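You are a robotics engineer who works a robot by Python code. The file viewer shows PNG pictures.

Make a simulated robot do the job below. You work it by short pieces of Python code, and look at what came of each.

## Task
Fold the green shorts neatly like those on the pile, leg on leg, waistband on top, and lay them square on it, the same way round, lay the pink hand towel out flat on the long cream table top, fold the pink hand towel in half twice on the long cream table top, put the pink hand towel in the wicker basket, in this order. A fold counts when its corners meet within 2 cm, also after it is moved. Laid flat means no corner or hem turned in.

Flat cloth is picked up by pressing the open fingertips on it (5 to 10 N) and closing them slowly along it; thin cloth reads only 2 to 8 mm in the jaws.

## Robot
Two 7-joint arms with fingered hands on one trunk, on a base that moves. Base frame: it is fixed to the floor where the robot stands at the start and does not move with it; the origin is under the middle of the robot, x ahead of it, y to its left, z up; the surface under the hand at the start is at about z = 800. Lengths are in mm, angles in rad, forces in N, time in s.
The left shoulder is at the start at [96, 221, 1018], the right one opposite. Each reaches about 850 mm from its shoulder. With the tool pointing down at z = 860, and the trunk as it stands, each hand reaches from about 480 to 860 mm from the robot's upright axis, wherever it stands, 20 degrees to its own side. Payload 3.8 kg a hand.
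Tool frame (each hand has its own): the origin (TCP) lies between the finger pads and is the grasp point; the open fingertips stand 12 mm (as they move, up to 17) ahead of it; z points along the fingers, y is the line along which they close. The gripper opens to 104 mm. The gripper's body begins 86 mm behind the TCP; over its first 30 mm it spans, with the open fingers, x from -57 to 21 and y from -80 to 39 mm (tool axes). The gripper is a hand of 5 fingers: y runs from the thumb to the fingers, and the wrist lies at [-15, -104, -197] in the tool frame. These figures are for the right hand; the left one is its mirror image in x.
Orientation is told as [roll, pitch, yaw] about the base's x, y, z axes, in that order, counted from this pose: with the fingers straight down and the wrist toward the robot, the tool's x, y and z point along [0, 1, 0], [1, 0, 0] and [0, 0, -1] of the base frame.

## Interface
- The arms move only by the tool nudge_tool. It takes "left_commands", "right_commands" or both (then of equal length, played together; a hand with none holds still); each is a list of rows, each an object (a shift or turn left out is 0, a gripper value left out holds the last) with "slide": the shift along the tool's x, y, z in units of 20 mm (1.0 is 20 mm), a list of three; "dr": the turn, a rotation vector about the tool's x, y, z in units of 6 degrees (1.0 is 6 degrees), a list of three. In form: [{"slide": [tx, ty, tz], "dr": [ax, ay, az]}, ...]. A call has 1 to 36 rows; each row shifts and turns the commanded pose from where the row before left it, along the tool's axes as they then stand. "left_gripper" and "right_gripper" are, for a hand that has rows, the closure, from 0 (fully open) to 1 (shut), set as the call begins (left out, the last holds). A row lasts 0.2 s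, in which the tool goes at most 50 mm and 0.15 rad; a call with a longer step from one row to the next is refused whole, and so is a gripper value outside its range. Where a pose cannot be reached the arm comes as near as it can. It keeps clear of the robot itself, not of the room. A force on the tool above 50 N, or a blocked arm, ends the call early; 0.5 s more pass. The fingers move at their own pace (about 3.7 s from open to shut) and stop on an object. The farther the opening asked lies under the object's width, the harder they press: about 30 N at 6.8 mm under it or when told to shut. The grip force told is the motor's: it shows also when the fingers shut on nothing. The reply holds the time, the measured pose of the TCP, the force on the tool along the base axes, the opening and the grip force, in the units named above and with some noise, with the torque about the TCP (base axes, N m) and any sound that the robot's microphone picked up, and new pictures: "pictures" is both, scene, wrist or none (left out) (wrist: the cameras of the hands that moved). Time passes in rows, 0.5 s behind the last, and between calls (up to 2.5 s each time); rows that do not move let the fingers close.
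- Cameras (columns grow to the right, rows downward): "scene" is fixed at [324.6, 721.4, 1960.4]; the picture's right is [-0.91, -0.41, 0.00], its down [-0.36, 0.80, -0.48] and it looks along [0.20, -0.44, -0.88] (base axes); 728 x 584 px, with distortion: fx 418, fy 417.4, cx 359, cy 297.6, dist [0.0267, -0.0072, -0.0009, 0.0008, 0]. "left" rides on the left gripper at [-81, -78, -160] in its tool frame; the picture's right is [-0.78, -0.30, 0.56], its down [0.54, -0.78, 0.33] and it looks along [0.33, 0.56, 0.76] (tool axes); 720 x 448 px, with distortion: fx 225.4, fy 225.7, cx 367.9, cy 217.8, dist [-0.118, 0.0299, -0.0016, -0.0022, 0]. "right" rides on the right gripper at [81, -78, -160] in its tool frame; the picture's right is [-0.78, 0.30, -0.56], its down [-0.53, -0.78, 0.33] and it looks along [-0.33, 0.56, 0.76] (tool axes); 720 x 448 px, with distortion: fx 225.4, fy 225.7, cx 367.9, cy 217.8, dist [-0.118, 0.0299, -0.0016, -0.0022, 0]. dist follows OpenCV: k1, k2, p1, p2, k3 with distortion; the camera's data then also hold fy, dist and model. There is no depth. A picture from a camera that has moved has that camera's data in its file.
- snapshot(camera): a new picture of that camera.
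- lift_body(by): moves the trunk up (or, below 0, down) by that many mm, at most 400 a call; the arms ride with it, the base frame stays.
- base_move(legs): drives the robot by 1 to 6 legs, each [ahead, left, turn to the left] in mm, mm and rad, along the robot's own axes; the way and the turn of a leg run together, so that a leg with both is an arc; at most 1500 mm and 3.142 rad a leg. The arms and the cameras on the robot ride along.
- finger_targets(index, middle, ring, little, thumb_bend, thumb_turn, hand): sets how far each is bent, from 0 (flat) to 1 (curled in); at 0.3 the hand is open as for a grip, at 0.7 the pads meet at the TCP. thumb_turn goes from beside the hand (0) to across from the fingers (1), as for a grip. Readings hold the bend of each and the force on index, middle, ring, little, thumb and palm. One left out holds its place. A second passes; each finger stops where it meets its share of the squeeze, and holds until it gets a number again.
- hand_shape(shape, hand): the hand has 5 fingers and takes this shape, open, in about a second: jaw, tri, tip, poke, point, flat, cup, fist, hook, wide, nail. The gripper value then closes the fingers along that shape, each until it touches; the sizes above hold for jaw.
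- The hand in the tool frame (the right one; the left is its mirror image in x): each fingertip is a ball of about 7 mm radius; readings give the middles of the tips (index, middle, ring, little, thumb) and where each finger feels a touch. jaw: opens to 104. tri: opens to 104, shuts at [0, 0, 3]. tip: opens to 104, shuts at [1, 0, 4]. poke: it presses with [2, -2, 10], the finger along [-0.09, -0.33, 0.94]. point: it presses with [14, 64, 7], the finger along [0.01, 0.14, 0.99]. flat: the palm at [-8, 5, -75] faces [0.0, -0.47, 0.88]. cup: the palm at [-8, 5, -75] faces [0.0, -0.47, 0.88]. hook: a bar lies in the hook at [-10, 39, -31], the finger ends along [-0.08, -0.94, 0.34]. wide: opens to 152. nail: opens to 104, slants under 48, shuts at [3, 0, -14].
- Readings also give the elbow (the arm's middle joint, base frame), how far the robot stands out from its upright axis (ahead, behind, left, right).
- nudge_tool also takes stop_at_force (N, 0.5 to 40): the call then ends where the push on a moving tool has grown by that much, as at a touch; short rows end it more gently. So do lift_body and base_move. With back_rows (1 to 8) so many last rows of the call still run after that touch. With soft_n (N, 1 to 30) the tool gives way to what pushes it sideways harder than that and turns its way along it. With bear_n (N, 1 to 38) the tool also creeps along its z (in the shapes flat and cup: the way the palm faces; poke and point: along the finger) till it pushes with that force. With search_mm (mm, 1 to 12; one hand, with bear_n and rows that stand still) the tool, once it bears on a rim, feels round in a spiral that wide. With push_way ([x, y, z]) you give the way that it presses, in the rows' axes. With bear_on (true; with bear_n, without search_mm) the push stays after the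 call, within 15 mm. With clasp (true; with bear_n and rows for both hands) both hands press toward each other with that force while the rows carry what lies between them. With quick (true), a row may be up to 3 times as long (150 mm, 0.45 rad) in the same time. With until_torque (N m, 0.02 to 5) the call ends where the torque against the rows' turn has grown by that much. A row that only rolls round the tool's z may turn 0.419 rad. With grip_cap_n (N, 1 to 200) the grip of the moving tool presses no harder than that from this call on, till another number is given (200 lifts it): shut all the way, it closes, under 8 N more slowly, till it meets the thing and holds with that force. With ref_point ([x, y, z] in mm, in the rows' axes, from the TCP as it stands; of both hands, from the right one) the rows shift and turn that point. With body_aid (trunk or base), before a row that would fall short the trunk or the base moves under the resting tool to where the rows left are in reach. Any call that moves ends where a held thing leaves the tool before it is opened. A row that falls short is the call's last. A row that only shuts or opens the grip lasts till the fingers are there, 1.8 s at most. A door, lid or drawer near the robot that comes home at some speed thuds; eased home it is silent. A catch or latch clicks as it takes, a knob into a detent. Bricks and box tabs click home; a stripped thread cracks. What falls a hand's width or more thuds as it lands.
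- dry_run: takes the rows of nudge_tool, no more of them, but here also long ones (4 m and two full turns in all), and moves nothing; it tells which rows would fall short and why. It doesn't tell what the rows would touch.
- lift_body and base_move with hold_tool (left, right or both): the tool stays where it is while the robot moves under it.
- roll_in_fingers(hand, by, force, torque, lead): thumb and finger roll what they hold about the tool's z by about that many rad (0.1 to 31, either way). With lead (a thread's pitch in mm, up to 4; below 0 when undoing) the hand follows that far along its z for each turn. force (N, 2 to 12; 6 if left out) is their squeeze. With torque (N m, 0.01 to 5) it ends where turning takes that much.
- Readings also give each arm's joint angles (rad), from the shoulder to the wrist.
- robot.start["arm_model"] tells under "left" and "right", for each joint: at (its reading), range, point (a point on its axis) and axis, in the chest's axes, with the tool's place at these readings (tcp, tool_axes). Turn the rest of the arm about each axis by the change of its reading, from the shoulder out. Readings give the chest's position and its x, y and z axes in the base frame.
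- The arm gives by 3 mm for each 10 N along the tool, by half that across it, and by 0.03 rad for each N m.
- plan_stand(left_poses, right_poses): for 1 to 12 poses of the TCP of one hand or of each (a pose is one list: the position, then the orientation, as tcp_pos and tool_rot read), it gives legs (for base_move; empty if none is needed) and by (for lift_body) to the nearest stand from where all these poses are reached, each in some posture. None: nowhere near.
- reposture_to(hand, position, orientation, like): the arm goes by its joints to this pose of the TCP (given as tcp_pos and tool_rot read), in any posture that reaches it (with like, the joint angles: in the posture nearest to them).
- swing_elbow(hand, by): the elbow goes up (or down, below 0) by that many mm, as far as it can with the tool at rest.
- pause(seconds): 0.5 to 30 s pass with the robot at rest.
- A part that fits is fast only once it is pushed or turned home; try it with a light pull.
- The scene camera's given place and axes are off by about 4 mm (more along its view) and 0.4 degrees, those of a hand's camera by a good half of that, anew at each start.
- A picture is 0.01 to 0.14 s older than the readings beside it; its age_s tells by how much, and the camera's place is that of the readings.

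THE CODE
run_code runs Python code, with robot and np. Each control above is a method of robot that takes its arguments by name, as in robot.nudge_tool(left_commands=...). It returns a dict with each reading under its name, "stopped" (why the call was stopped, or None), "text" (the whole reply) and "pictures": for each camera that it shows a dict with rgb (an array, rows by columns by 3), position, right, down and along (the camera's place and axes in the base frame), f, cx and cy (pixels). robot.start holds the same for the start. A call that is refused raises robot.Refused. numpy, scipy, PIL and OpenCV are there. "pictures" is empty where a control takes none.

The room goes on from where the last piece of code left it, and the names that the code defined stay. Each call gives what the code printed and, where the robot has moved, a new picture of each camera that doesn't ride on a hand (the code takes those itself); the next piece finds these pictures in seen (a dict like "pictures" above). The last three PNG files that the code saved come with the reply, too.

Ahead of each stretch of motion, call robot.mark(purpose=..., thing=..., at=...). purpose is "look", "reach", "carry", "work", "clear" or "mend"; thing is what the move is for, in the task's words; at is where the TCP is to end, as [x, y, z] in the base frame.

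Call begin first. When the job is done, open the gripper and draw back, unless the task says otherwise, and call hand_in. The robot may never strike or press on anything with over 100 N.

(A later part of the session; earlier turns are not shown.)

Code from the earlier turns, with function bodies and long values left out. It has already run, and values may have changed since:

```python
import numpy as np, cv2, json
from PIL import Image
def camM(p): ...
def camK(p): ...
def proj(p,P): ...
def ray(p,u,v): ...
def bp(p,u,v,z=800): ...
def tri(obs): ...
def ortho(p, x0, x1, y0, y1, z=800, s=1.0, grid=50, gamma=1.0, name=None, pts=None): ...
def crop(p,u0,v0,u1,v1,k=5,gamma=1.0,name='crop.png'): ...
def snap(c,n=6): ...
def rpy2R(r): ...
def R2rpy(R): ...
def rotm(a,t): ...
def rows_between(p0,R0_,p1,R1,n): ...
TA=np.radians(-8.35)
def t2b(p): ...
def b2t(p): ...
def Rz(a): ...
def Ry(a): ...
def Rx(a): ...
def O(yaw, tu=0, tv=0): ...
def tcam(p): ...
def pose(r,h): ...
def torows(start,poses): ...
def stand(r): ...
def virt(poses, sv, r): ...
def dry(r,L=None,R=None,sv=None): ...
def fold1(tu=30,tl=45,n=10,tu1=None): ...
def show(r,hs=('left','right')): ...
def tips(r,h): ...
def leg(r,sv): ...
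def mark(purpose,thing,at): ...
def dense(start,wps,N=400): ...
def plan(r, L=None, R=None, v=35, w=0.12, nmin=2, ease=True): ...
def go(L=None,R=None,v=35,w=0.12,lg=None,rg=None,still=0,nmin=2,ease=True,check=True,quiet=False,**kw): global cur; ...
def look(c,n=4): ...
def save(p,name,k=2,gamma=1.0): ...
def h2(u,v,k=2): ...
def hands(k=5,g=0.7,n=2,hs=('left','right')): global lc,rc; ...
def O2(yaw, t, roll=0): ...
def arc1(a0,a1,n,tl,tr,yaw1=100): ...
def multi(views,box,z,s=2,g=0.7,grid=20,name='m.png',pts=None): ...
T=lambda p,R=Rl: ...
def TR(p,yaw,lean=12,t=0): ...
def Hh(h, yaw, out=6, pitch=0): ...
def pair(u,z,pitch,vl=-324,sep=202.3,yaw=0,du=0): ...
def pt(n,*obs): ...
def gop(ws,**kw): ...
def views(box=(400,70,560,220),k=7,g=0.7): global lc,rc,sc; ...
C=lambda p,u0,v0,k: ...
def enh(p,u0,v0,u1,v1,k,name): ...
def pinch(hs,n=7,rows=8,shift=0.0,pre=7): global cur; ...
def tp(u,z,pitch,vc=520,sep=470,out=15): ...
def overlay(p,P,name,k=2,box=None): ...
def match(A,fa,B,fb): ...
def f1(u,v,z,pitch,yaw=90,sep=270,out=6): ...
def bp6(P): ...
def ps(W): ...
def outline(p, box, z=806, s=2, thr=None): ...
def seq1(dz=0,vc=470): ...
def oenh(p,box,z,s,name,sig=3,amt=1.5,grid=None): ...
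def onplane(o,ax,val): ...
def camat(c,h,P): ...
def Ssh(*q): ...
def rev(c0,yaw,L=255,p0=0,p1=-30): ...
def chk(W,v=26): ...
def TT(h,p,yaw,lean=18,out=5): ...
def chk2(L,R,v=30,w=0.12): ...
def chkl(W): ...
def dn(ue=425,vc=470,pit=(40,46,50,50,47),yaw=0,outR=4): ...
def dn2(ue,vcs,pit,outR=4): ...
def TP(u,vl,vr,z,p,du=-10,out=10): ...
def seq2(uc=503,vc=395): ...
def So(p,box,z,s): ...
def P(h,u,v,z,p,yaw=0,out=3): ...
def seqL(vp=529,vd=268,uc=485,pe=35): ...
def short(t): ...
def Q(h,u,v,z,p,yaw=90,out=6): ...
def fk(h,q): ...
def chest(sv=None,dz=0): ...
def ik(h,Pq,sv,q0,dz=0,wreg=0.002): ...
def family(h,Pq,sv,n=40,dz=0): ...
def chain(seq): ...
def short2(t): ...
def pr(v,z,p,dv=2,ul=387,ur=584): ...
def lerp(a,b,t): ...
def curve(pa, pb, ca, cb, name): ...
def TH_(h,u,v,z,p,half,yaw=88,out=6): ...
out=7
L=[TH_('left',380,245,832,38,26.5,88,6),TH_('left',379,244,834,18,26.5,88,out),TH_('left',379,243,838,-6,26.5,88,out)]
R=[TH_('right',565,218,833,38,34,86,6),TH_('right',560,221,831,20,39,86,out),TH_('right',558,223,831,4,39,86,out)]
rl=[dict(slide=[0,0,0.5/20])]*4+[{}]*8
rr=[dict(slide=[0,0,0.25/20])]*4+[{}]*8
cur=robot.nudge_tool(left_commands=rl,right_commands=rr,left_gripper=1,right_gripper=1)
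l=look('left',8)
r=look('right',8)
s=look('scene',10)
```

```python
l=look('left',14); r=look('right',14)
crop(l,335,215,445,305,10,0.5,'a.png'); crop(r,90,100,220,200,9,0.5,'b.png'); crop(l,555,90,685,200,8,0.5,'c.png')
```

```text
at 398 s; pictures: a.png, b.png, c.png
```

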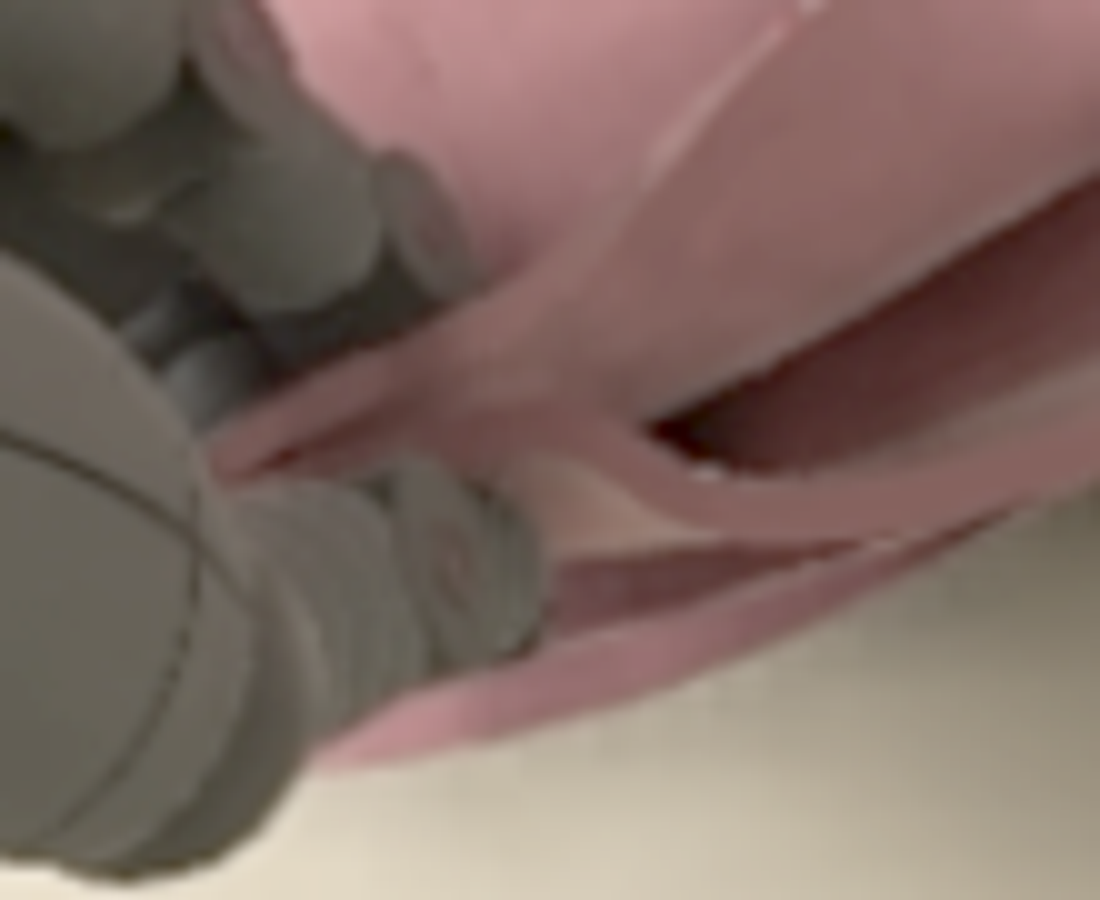

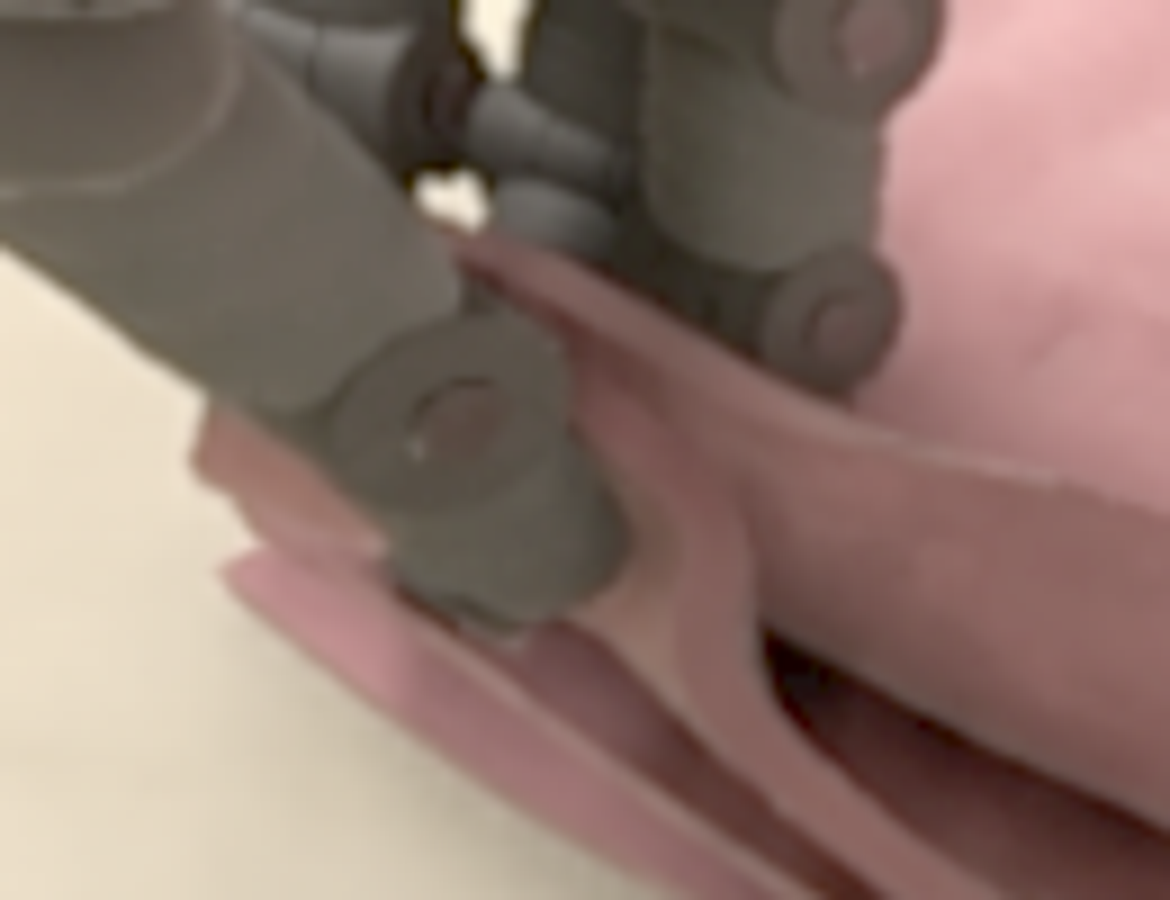

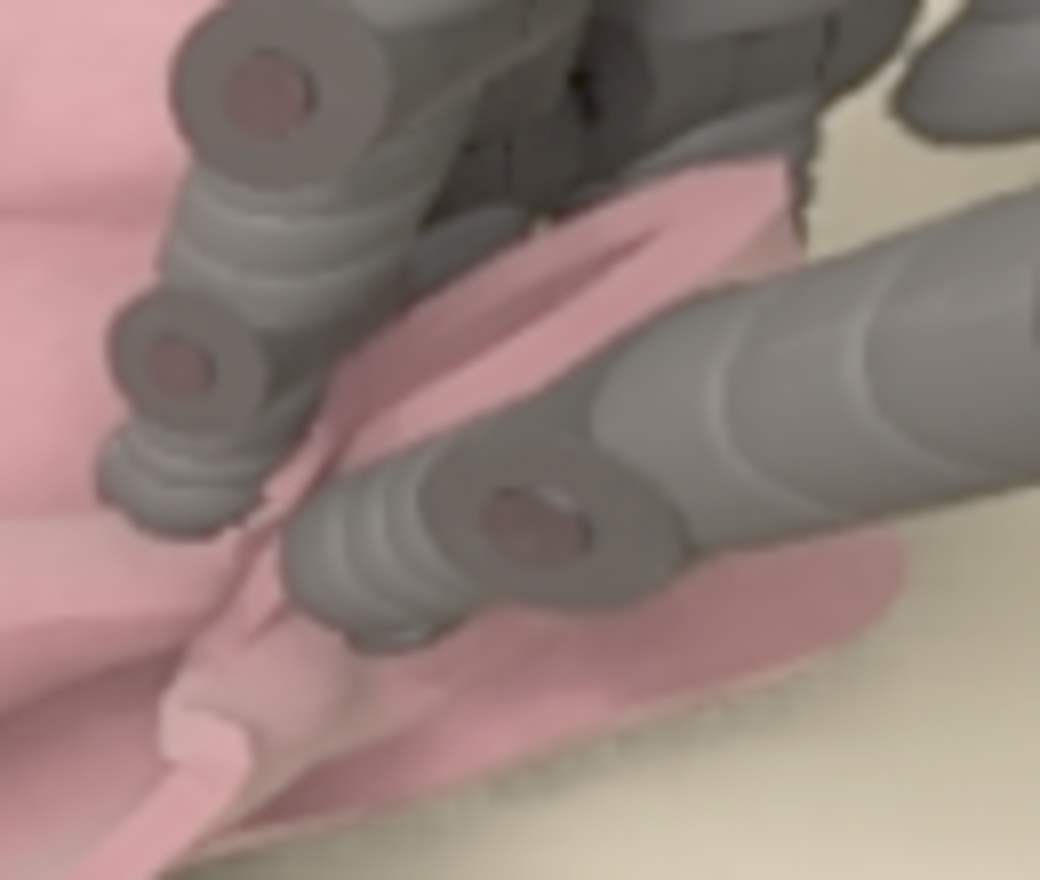

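```python
W=[f1(471,280,890,4,87,183,8),f1(466,305,990,15,85,185,9),f1(440,310,1090,25,76,187,9),f1(370,315,1155,30,58,188,9)]
print(chk(W,30))
S3=(-80,40,0); S=stand(cur)
def ride(Pp,s0,s1): return tuple(virt([p],s0,dict(cur,**{'robot x, y, heading':list(t2b([s1[0],s1[1],0])[:2])+[np.radians(s1[2])+TA]}))[0] for p in Pp)
Wr=ride(W[-1],S,S3); print([w[0].round(0) for w in Wr])
lay=[f1(440,20,1120,25,0,188,9),f1(520,20,1040,15,0,188,9),f1(600,20,960,10,0,188,9),f1(540,20,935,22,0,188,9),f1(470,20,890,35,0,188,9),f1(435,20,846,45,0,188,9),f1(385,20,850,45,0,188,9)]
print(chain([(w,S) for w in W]+[(w,S3) for w in lay]))
```

```text
every row is in reach
[array([ 434.,   90., 1155.]), array([ 450.,  -97., 1155.])]
every row is in reach
at 398 s; pictures: scene
```

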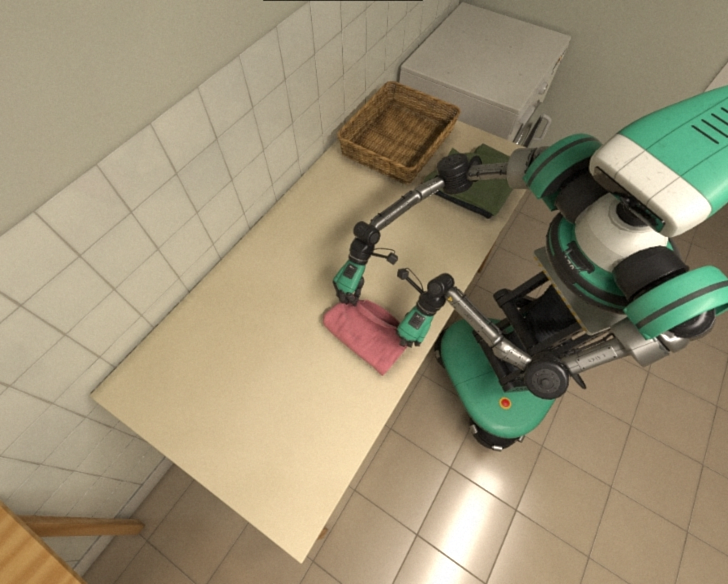

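```python
mark('mend','pink hand towel',(370,315,1155))
go(L=[w[0] for w in W],R=[w[1] for w in W],v=22,w=0.1)
l=look('left',6); r=look('right',6); s=look('scene',10)
crop(s,270,220,500,430,5,0.7,'a.png')
Image.fromarray(np.vstack([l['rgb'],r['rgb']]).astype(np.uint8)).save('b.png')
```

```text
t 402.5 stopped None stand [ 21.1 -75.9  53. ] chest z 1193.8
  left p [ 291.2  365.6 1154.8] z [ 0.38  0.35 -0.86] y [0.4  0.78 0.49] F [ 0.4 -0.2 -0.8] w 0.0 g 29.5 ff [0.0, 0.0, 0.0, 0.0, 0.0, 0.1] elb [ -91.  368. 1117.]
  right p [ 449.4  264.7 1153.7] z [ 0.15  0.5  -0.85] y [0.53 0.69 0.5 ] F [-0.4  0.6 -0.2] w 0.0 g 29.5 ff [0.1, 0.0, 0.0, 0.0, 0.0, 0.0] elb [ 500. -175. 1108.]
  > left joints allow a turn about the tool's z of: [4.363, -0.349]
  > right joints allow a turn about the tool's z of: [1.92, -3.84]
at 406 s; pictures: scene, a.png, b.png
```

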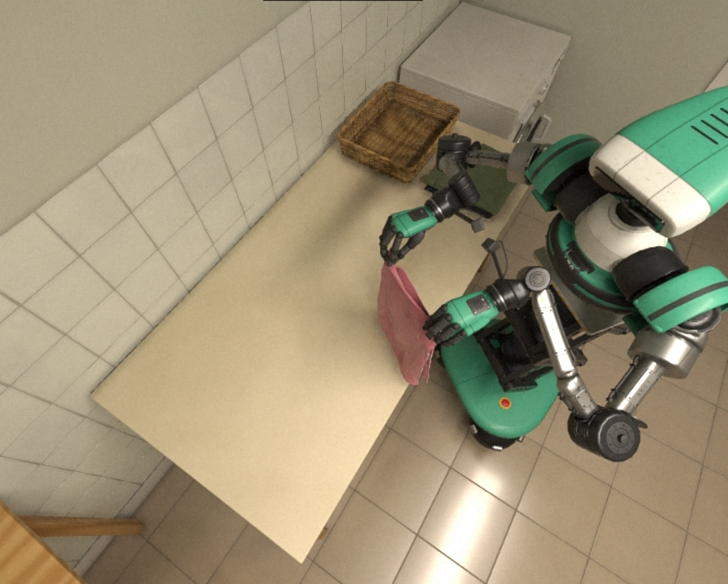

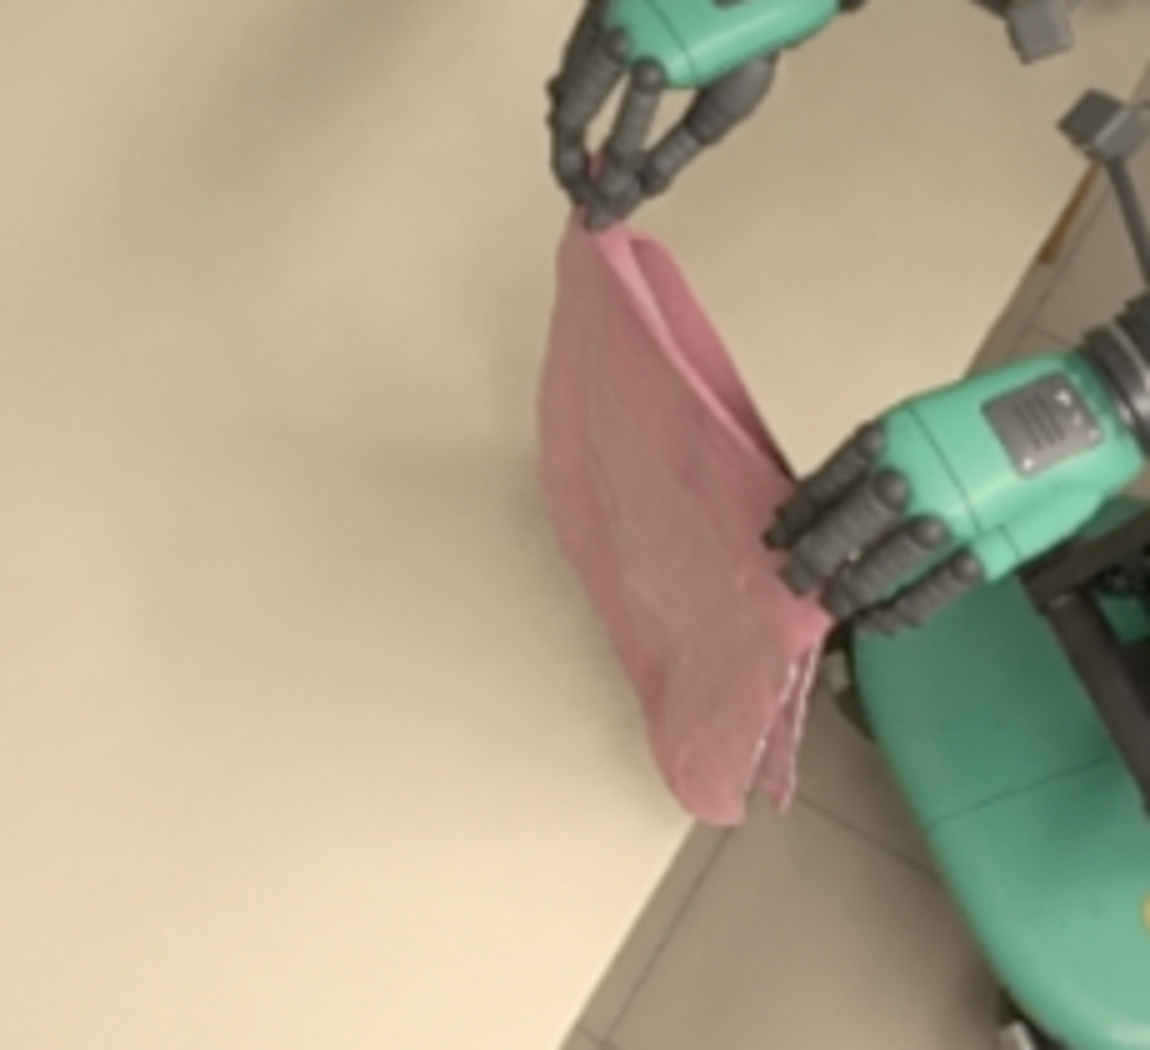

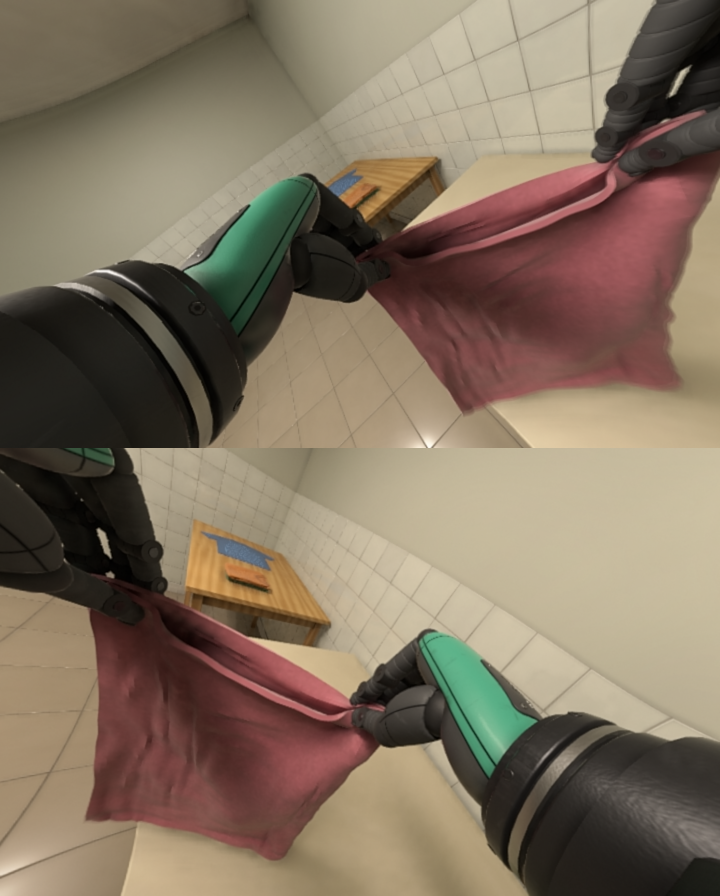

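```python
S3=(-80,30,0)
mark('mend','pink hand towel',(442,-15,1155))
cur=robot.base_move(legs=[leg(cur,S3)])
show(cur)
l=look('left',6); r=look('right',6); s=look('scene',10)
crop(s,340,140,560,350,5,0.7,'a.png')
Image.fromarray(np.vstack([l['rgb'],r['rgb']]).astype(np.uint8)).save('b.png')
```

```text
t 409.3 stopped None stand [-81.2  28.7  -1.1] chest z 1193.8
  left p [ 436.5   76.7 1154.5] z [ 0.51 -0.1  -0.86] y [0.86 0.15 0.49] F [-0.1 -0.  -0.9] w 0.0 g 30.0 ff [0.0, 0.0, 0.1, 0.1, 0.0, 0.1] elb [ 210.  385. 1117.]
  right p [ 449.5 -110.8 1154. ] z [ 0.49  0.18 -0.85] y [ 0.87 -0.01  0.5 ] F [-0.1  0.7  0.3] w 0.0 g 29.9 ff [0.0, 0.1, 0.0, 0.0, 0.0, 0.0] elb [ 126. -413. 1108.]
at 410 s; pictures: scene, a.png, b.png
```

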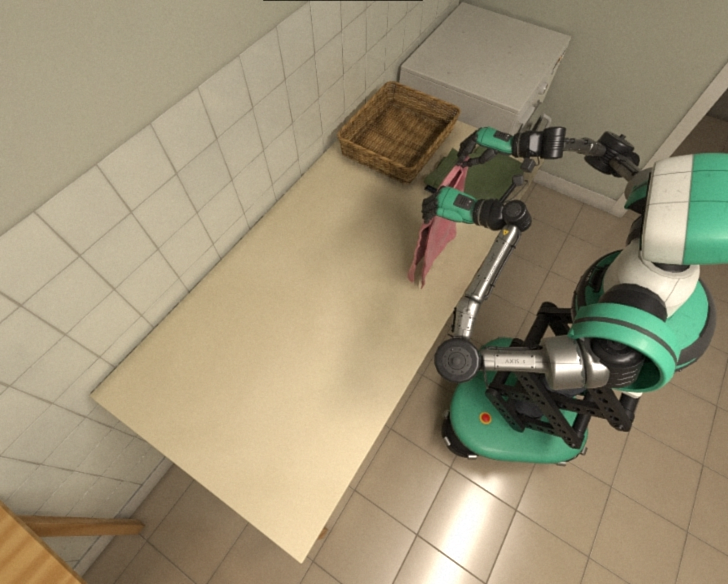

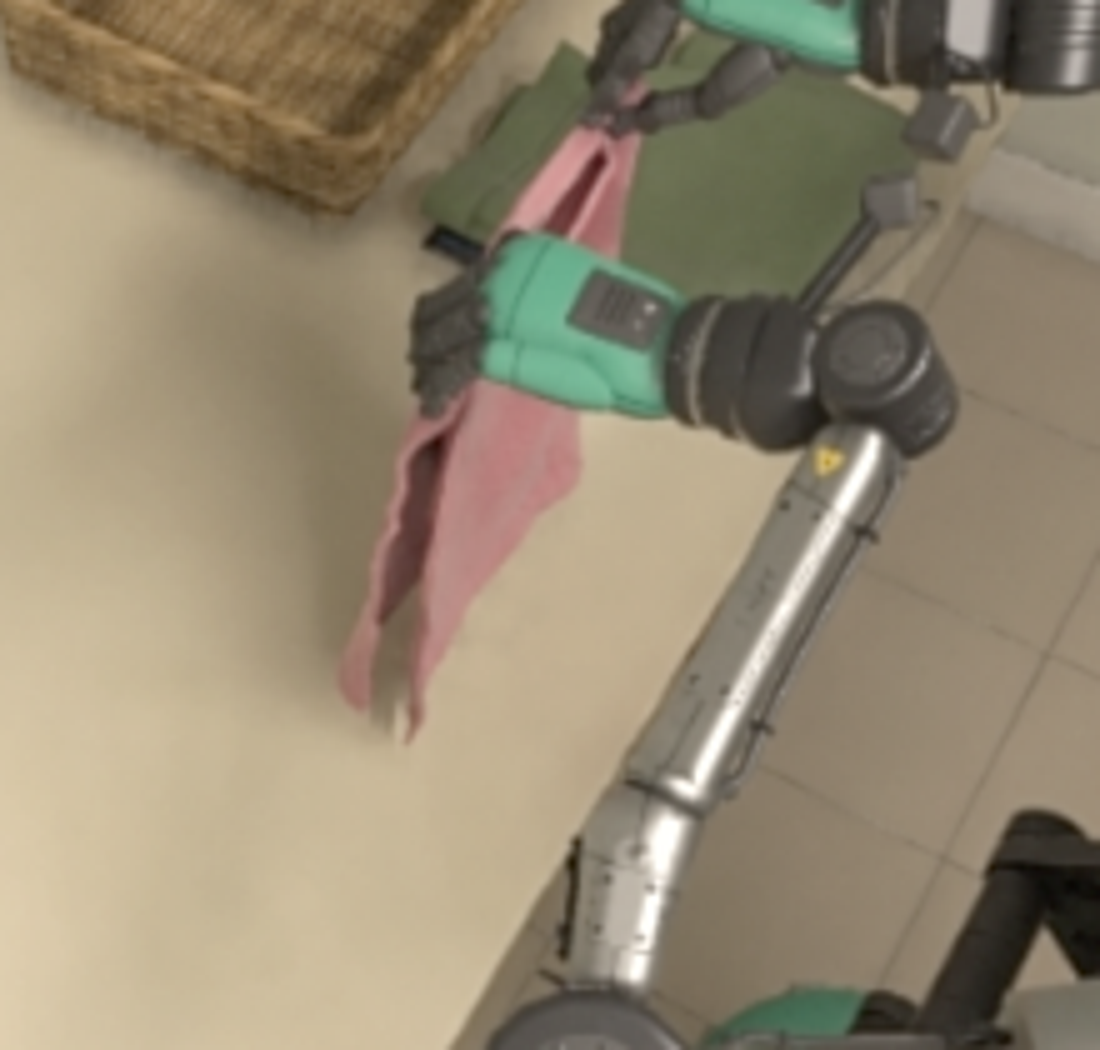

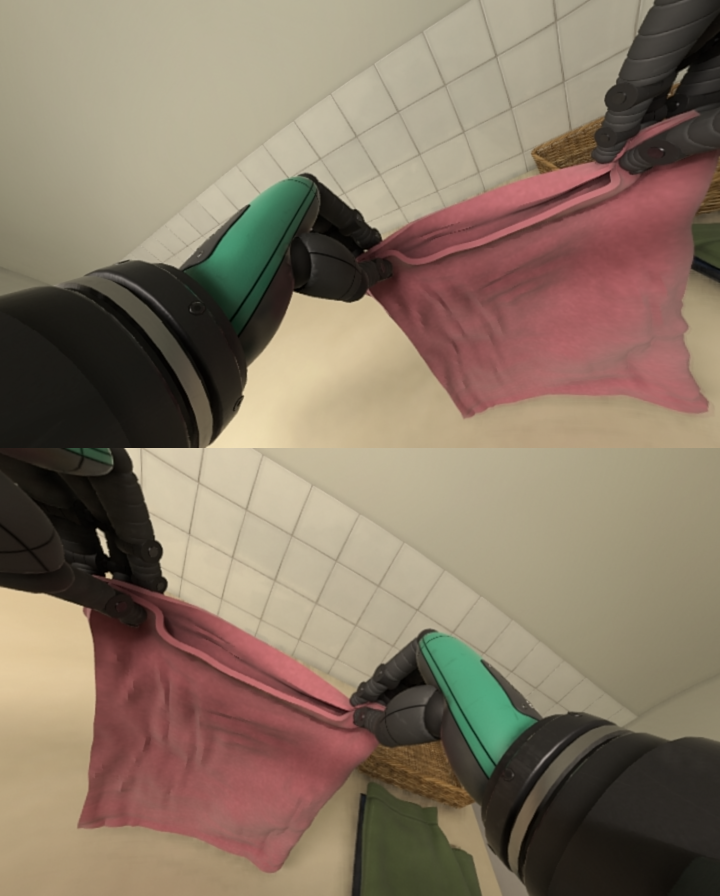

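```python
l=look('left',10); r=look('right',10); s=look('scene',14)
crop(l,420,330,720,448,4,0.6,'a.png'); crop(r,50,310,350,448,4,0.6,'b.png'); crop(s,395,205,475,300,11,0.7,'c.png')
```

```text
at 410 s; pictures: a.png, b.png, c.png
```

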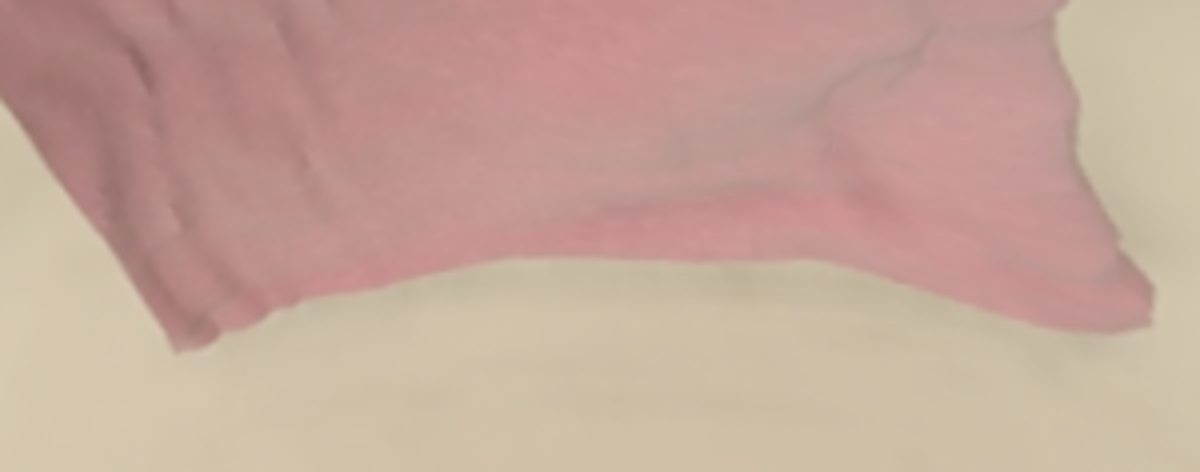

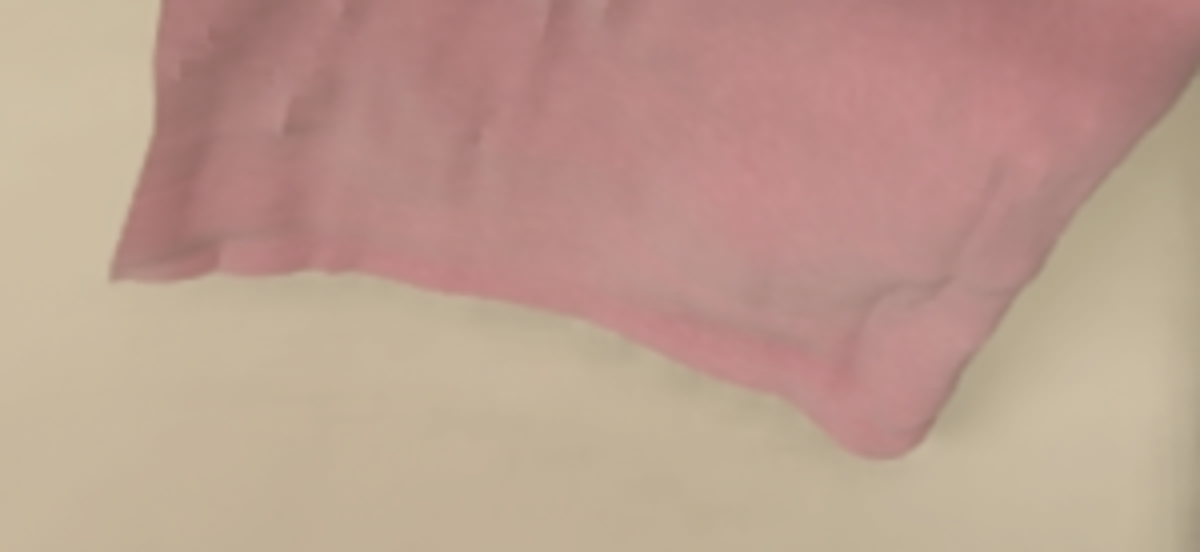

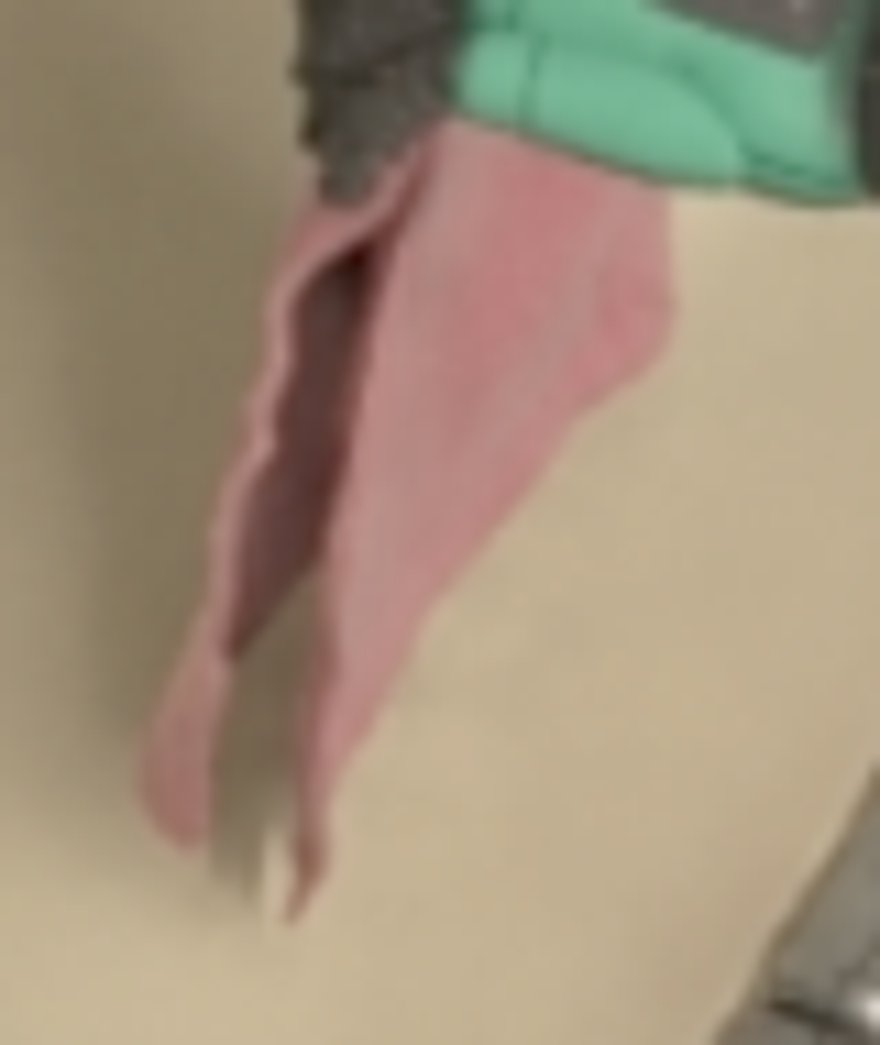

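```python
cl=C(l,420,330,4); cr=C(r,50,310,4); cs=C(s,395,205,11)
pt('B',cl(176,352),cr(110,279)); Bc=pt('B+s',cl(176,352),cr(110,279),cs(288,925))
pt('B l+s',cl(176,352),cs(288,925))
pt('far',cl(1150,322),cr(890,458)); pt('far+s',cl(1150,322),cr(890,458),cs(668,335))
for z in (825,835,845): print(z,'A',onplane(cs(200,850),2,z),'B',onplane(cs(288,925),2,z), onplane(cs(140,770),2,z+10))
```

```text
B [388.6  82.5 894.1] [3.3 3.3]
B+s [405.  102.2 829.4] [6.5 5.9 1.1]
B l+s [405.   98.5 820.3] [1.5 1.5]
far [ 382.7 -119.4  930.5] [3.5 3.5]
far+s [ 407.1 -143.6  834.4] [10.4  8.1  4.2]
825 A [439.   92.4 825. ] B [405.7 100.9 825. ] [464.6  83.9 835. ]
835 A [437.   98.3 835. ] B [404.1 106.7 835. ] [462.4  89.9 845. ]
845 A [435.1 104.1 845. ] B [402.4 112.5 845. ] [460.2  95.9 855. ]
at 410 s; pictures: none, as the robot has not moved
```

```python
vc=-17
W=[f1(432,vc,1132,28,3,188,9),f1(470,vc,1090,24,2,189,9),f1(560,vc,1020,16,1,190,9),f1(640,vc,965,10,0,190,9),f1(690,vc,935,8,0,190,9)]
print(chk(W,22))
back=[f1(650,vc,960,14,0,190,9),f1(590,vc,955,22,0,190,9),f1(520,vc,910,34,0,190,9),f1(470,vc,848,45,0,190,9),f1(420,vc,850,45,0,190,9)]
print(chkl(W+back))
mark('work','pink hand towel',(690,vc,935))
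go(L=[w[0] for w in W],R=[w[1] for w in W],v=20,w=0.1)
l=look('left',8); r=look('right',8); s=look('scene',12)
crop(s,350,150,520,320,6,0.7,'a.png')
Image.fromarray(np.vstack([l['rgb'],r['rgb']]).astype(np.uint8)).save('b.png')
_=oenh(s,(380,720,-200,160),808,3,'c.png',sig=6,amt=1.5,grid=20)
```

```text
every row is in reach
every row is in reach
t 414.7 stopped None stand [-81.2  28.7  -1.1] chest z 1194.6
  left p [690.   77.7 934.6] z [ 0.14 -0.16 -0.98] y [0.99 0.02 0.14] F [-0.2 -1.5 -0.7] w 0.0 g 29.7 ff [0.0, 0.1, 0.0, 0.1, 0.0, 0.1] elb [ 245.  219. 1132.]
  right p [ 690.6 -112.   934.7] z [ 0.14  0.16 -0.98] y [ 0.99 -0.02  0.14] F [-0.2  1.8 -0.3] w 0.0 g 30.1 ff [0.1, 0.0, 0.0, 0.0, 0.1, 0.0] elb [ 237. -220. 1118.]
  > left joints allow a turn about the tool's z of: [0.175, -0.175]
  > right joints allow a turn about the tool's z of: [0.524, -0.175]
at 415 s; pictures: scene, a.png, b.png, c.png
```

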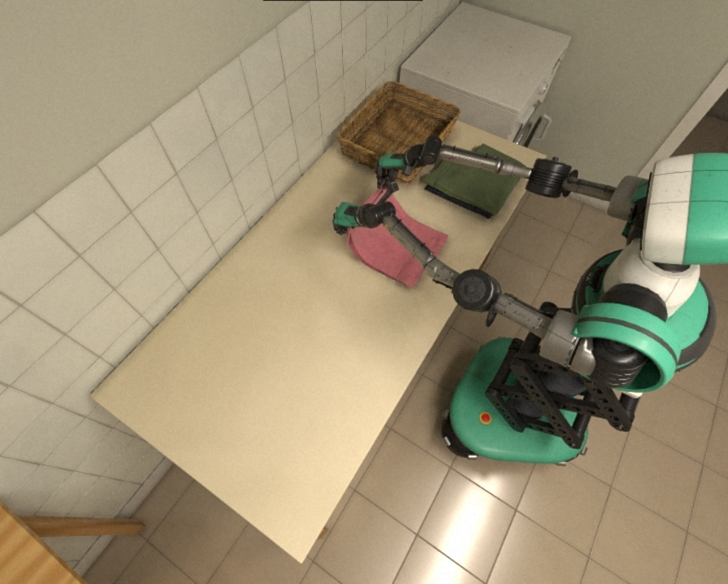

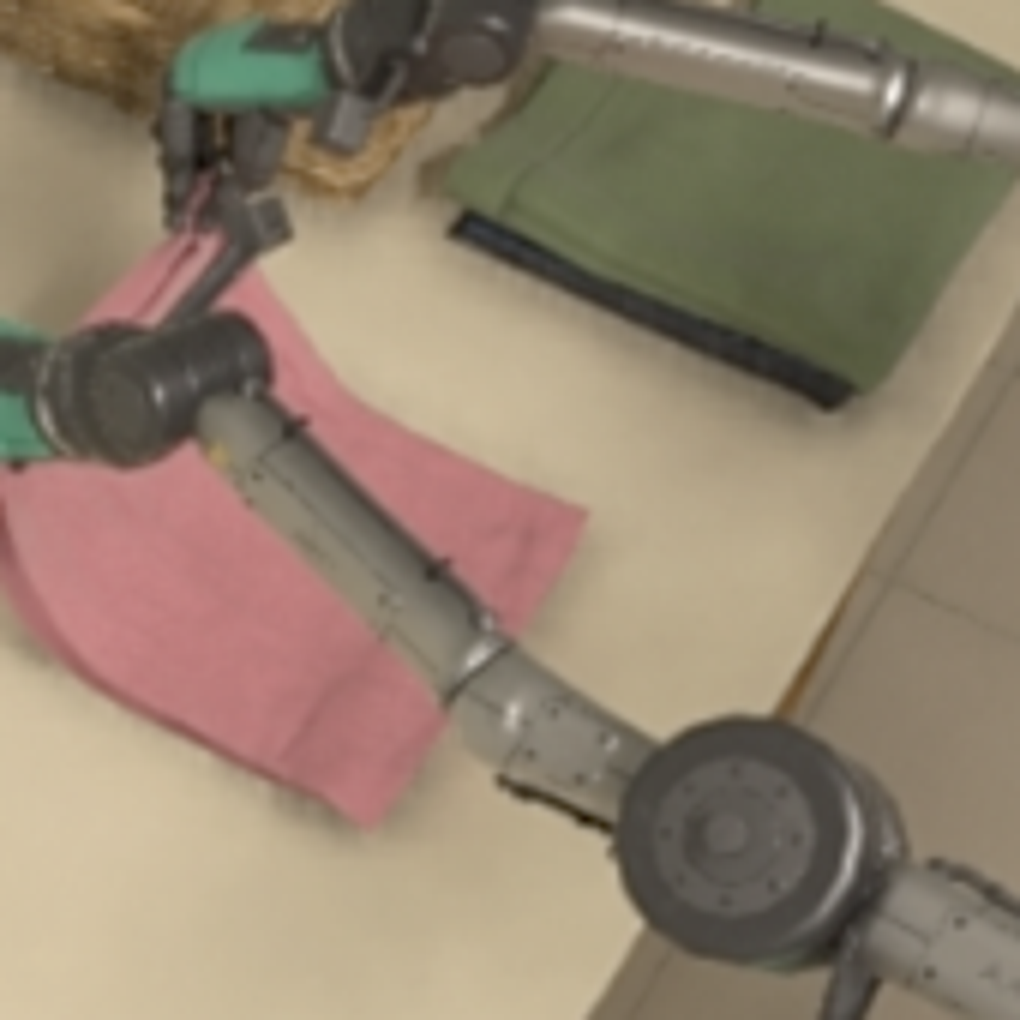

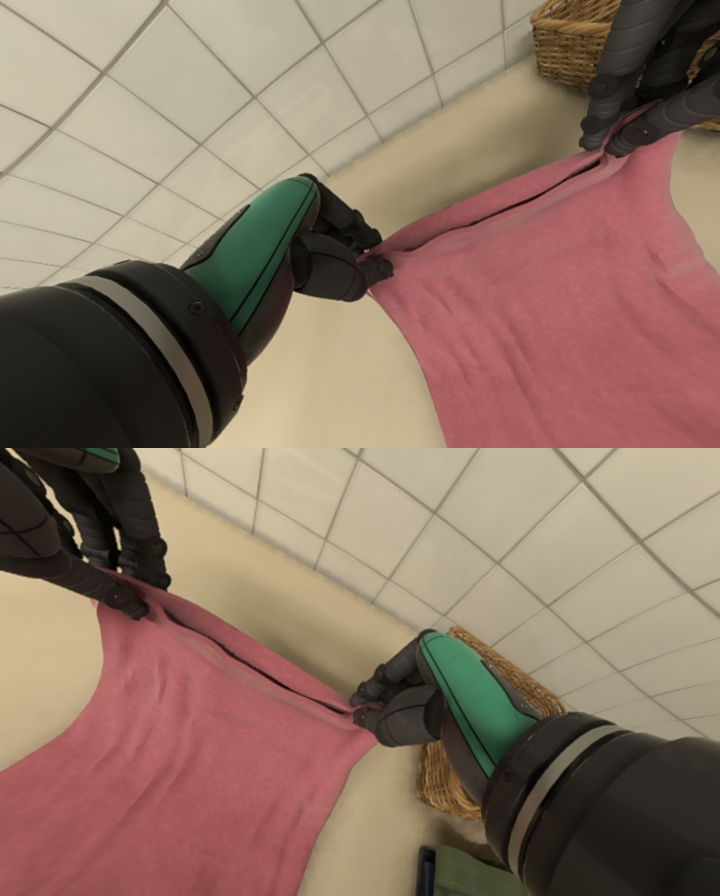

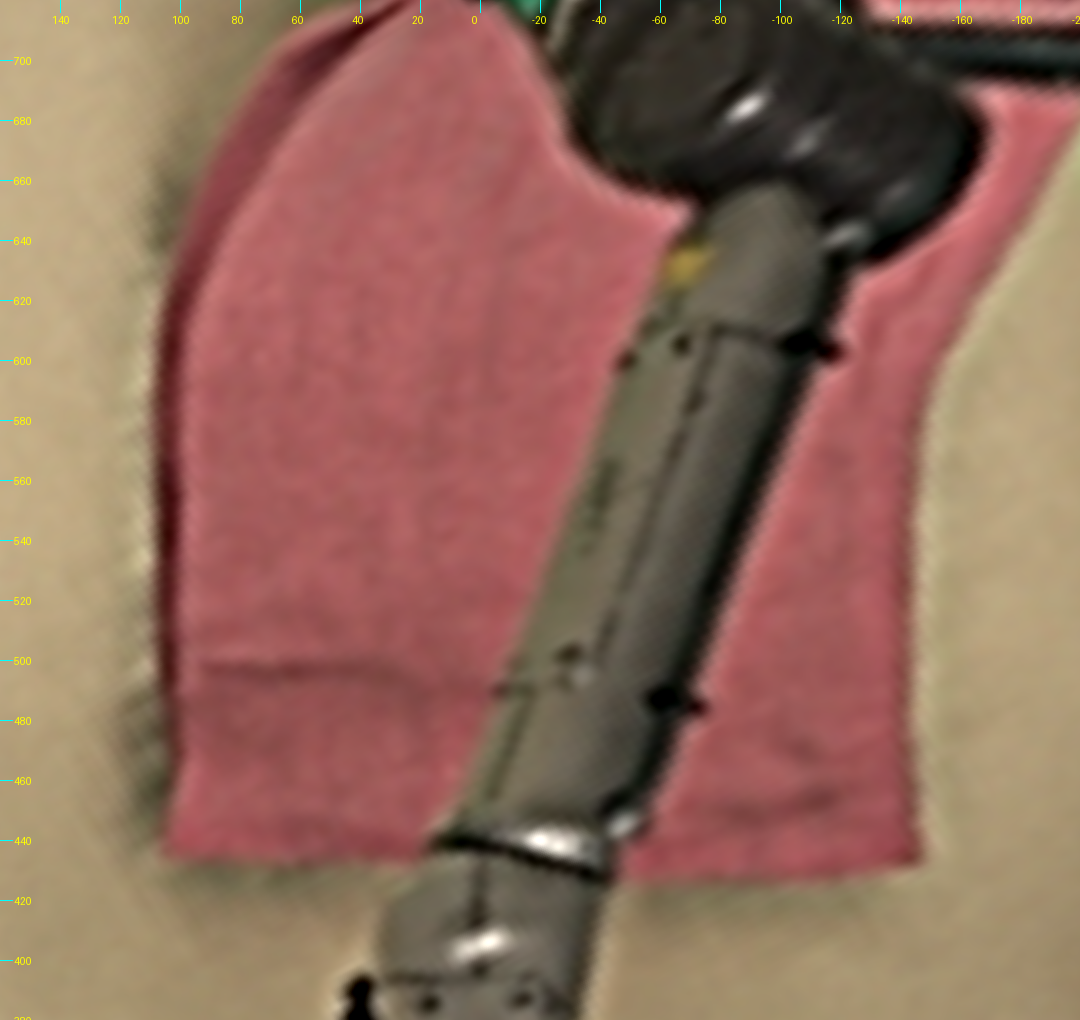

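```python
s=look('scene',24)
crop(s,365,245,435,300,14,0.8,'a.png')
_=oenh(s,(400,620,20,150),808,5,'c.png',sig=4,amt=1.0,grid=20)
```

```text
at 415 s; pictures: a.png, c.png
```

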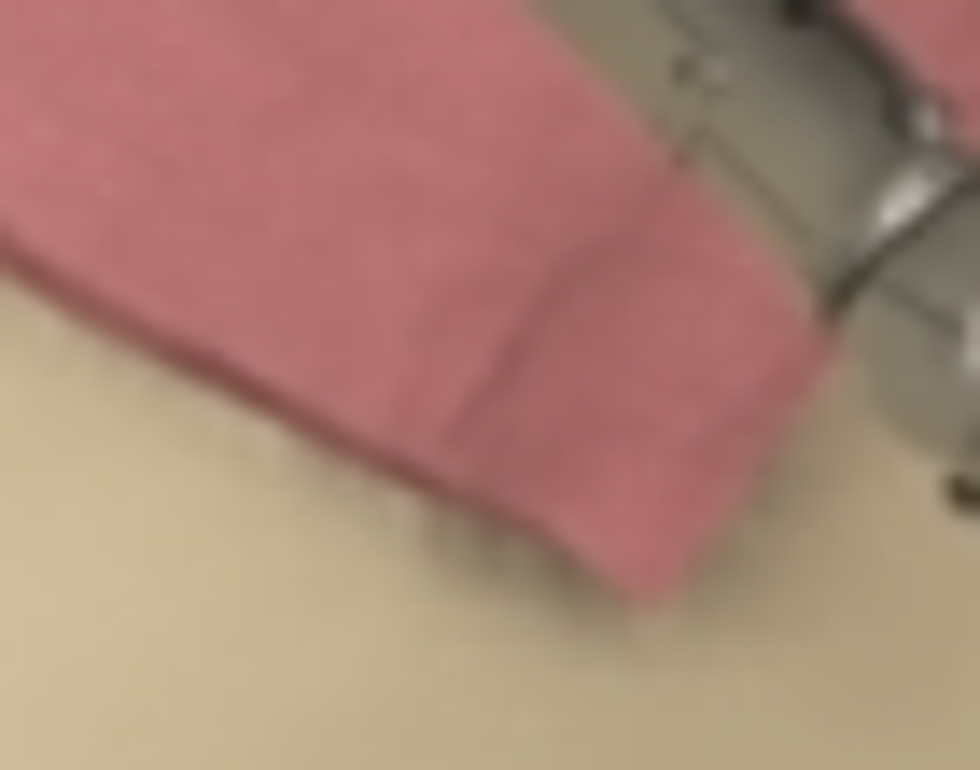

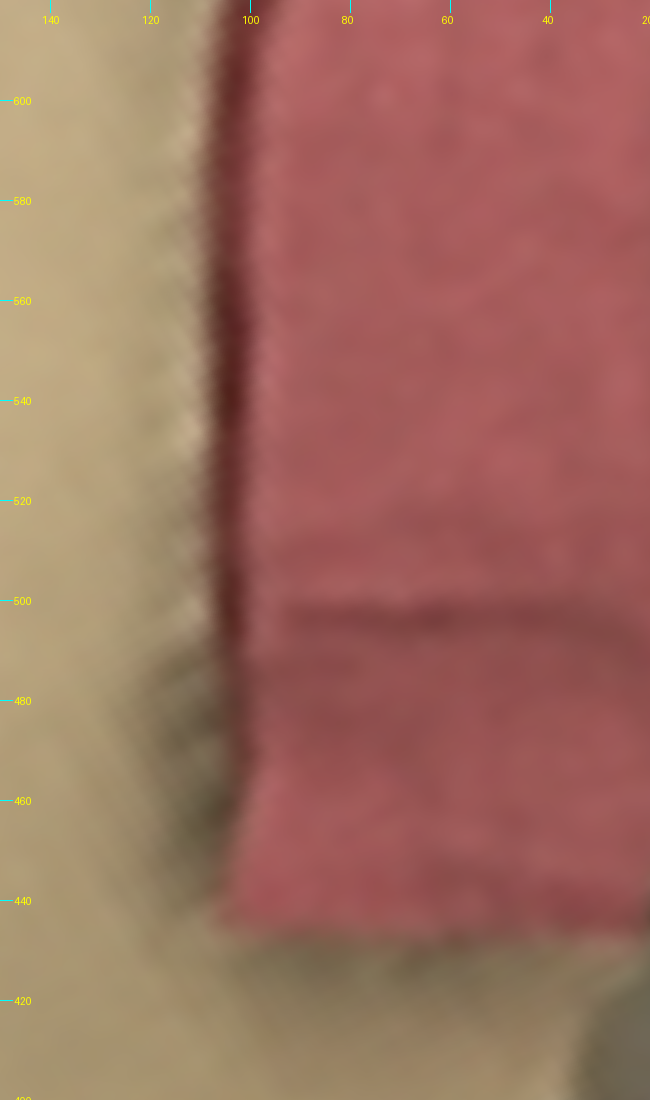

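```python
W=[f1(650,vc,958,14,0,189,9),f1(595,vc,955,22,0,188,9),f1(545,vc,930,30,0,188,9)]
print(chk(W,20))
mark('work','pink hand towel',(450,vc,848))
go(L=[w[0] for w in W],R=[w[1] for w in W],v=20,w=0.1)
l=look('left',10); r=look('right',10); s=look('scene',12)
crop(s,350,170,520,320,6,0.7,'a.png')
Image.fromarray(np.vstack([l['rgb'],r['rgb']]).astype(np.uint8)).save('b.png')
crop(l,380,270,560,400,6,0.6,'c.png')
```

```text
every row is in reach
t 417.8 stopped None stand [-81.2  28.7  -1.1] chest z 1194.3
  left p [545.2  76.8 930.9] z [ 0.5  -0.14 -0.86] y [0.87 0.07 0.49] F [-0.1 -0.  -0.7] w 0.0 g 30.3 ff [0.0, 0.0, 0.0, 0.0, 0.1, 0.0] elb [ 168.  380. 1029.]
  right p [ 544.5 -111.2  930.7] z [ 0.5   0.13 -0.85] y [ 0.87 -0.08  0.5 ] F [0.1 0.7 0.3] w 0.0 g 30.3 ff [0.0, 0.0, 0.1, 0.0, 0.0, 0.0] elb [ 115. -368. 1021.]
  > left joints allow a turn about the tool's z of: [1.047, -2.618]
  > right joints allow a turn about the tool's z of: [3.142, -0.873]
at 418 s; pictures: scene, a.png, b.png, c.png
```

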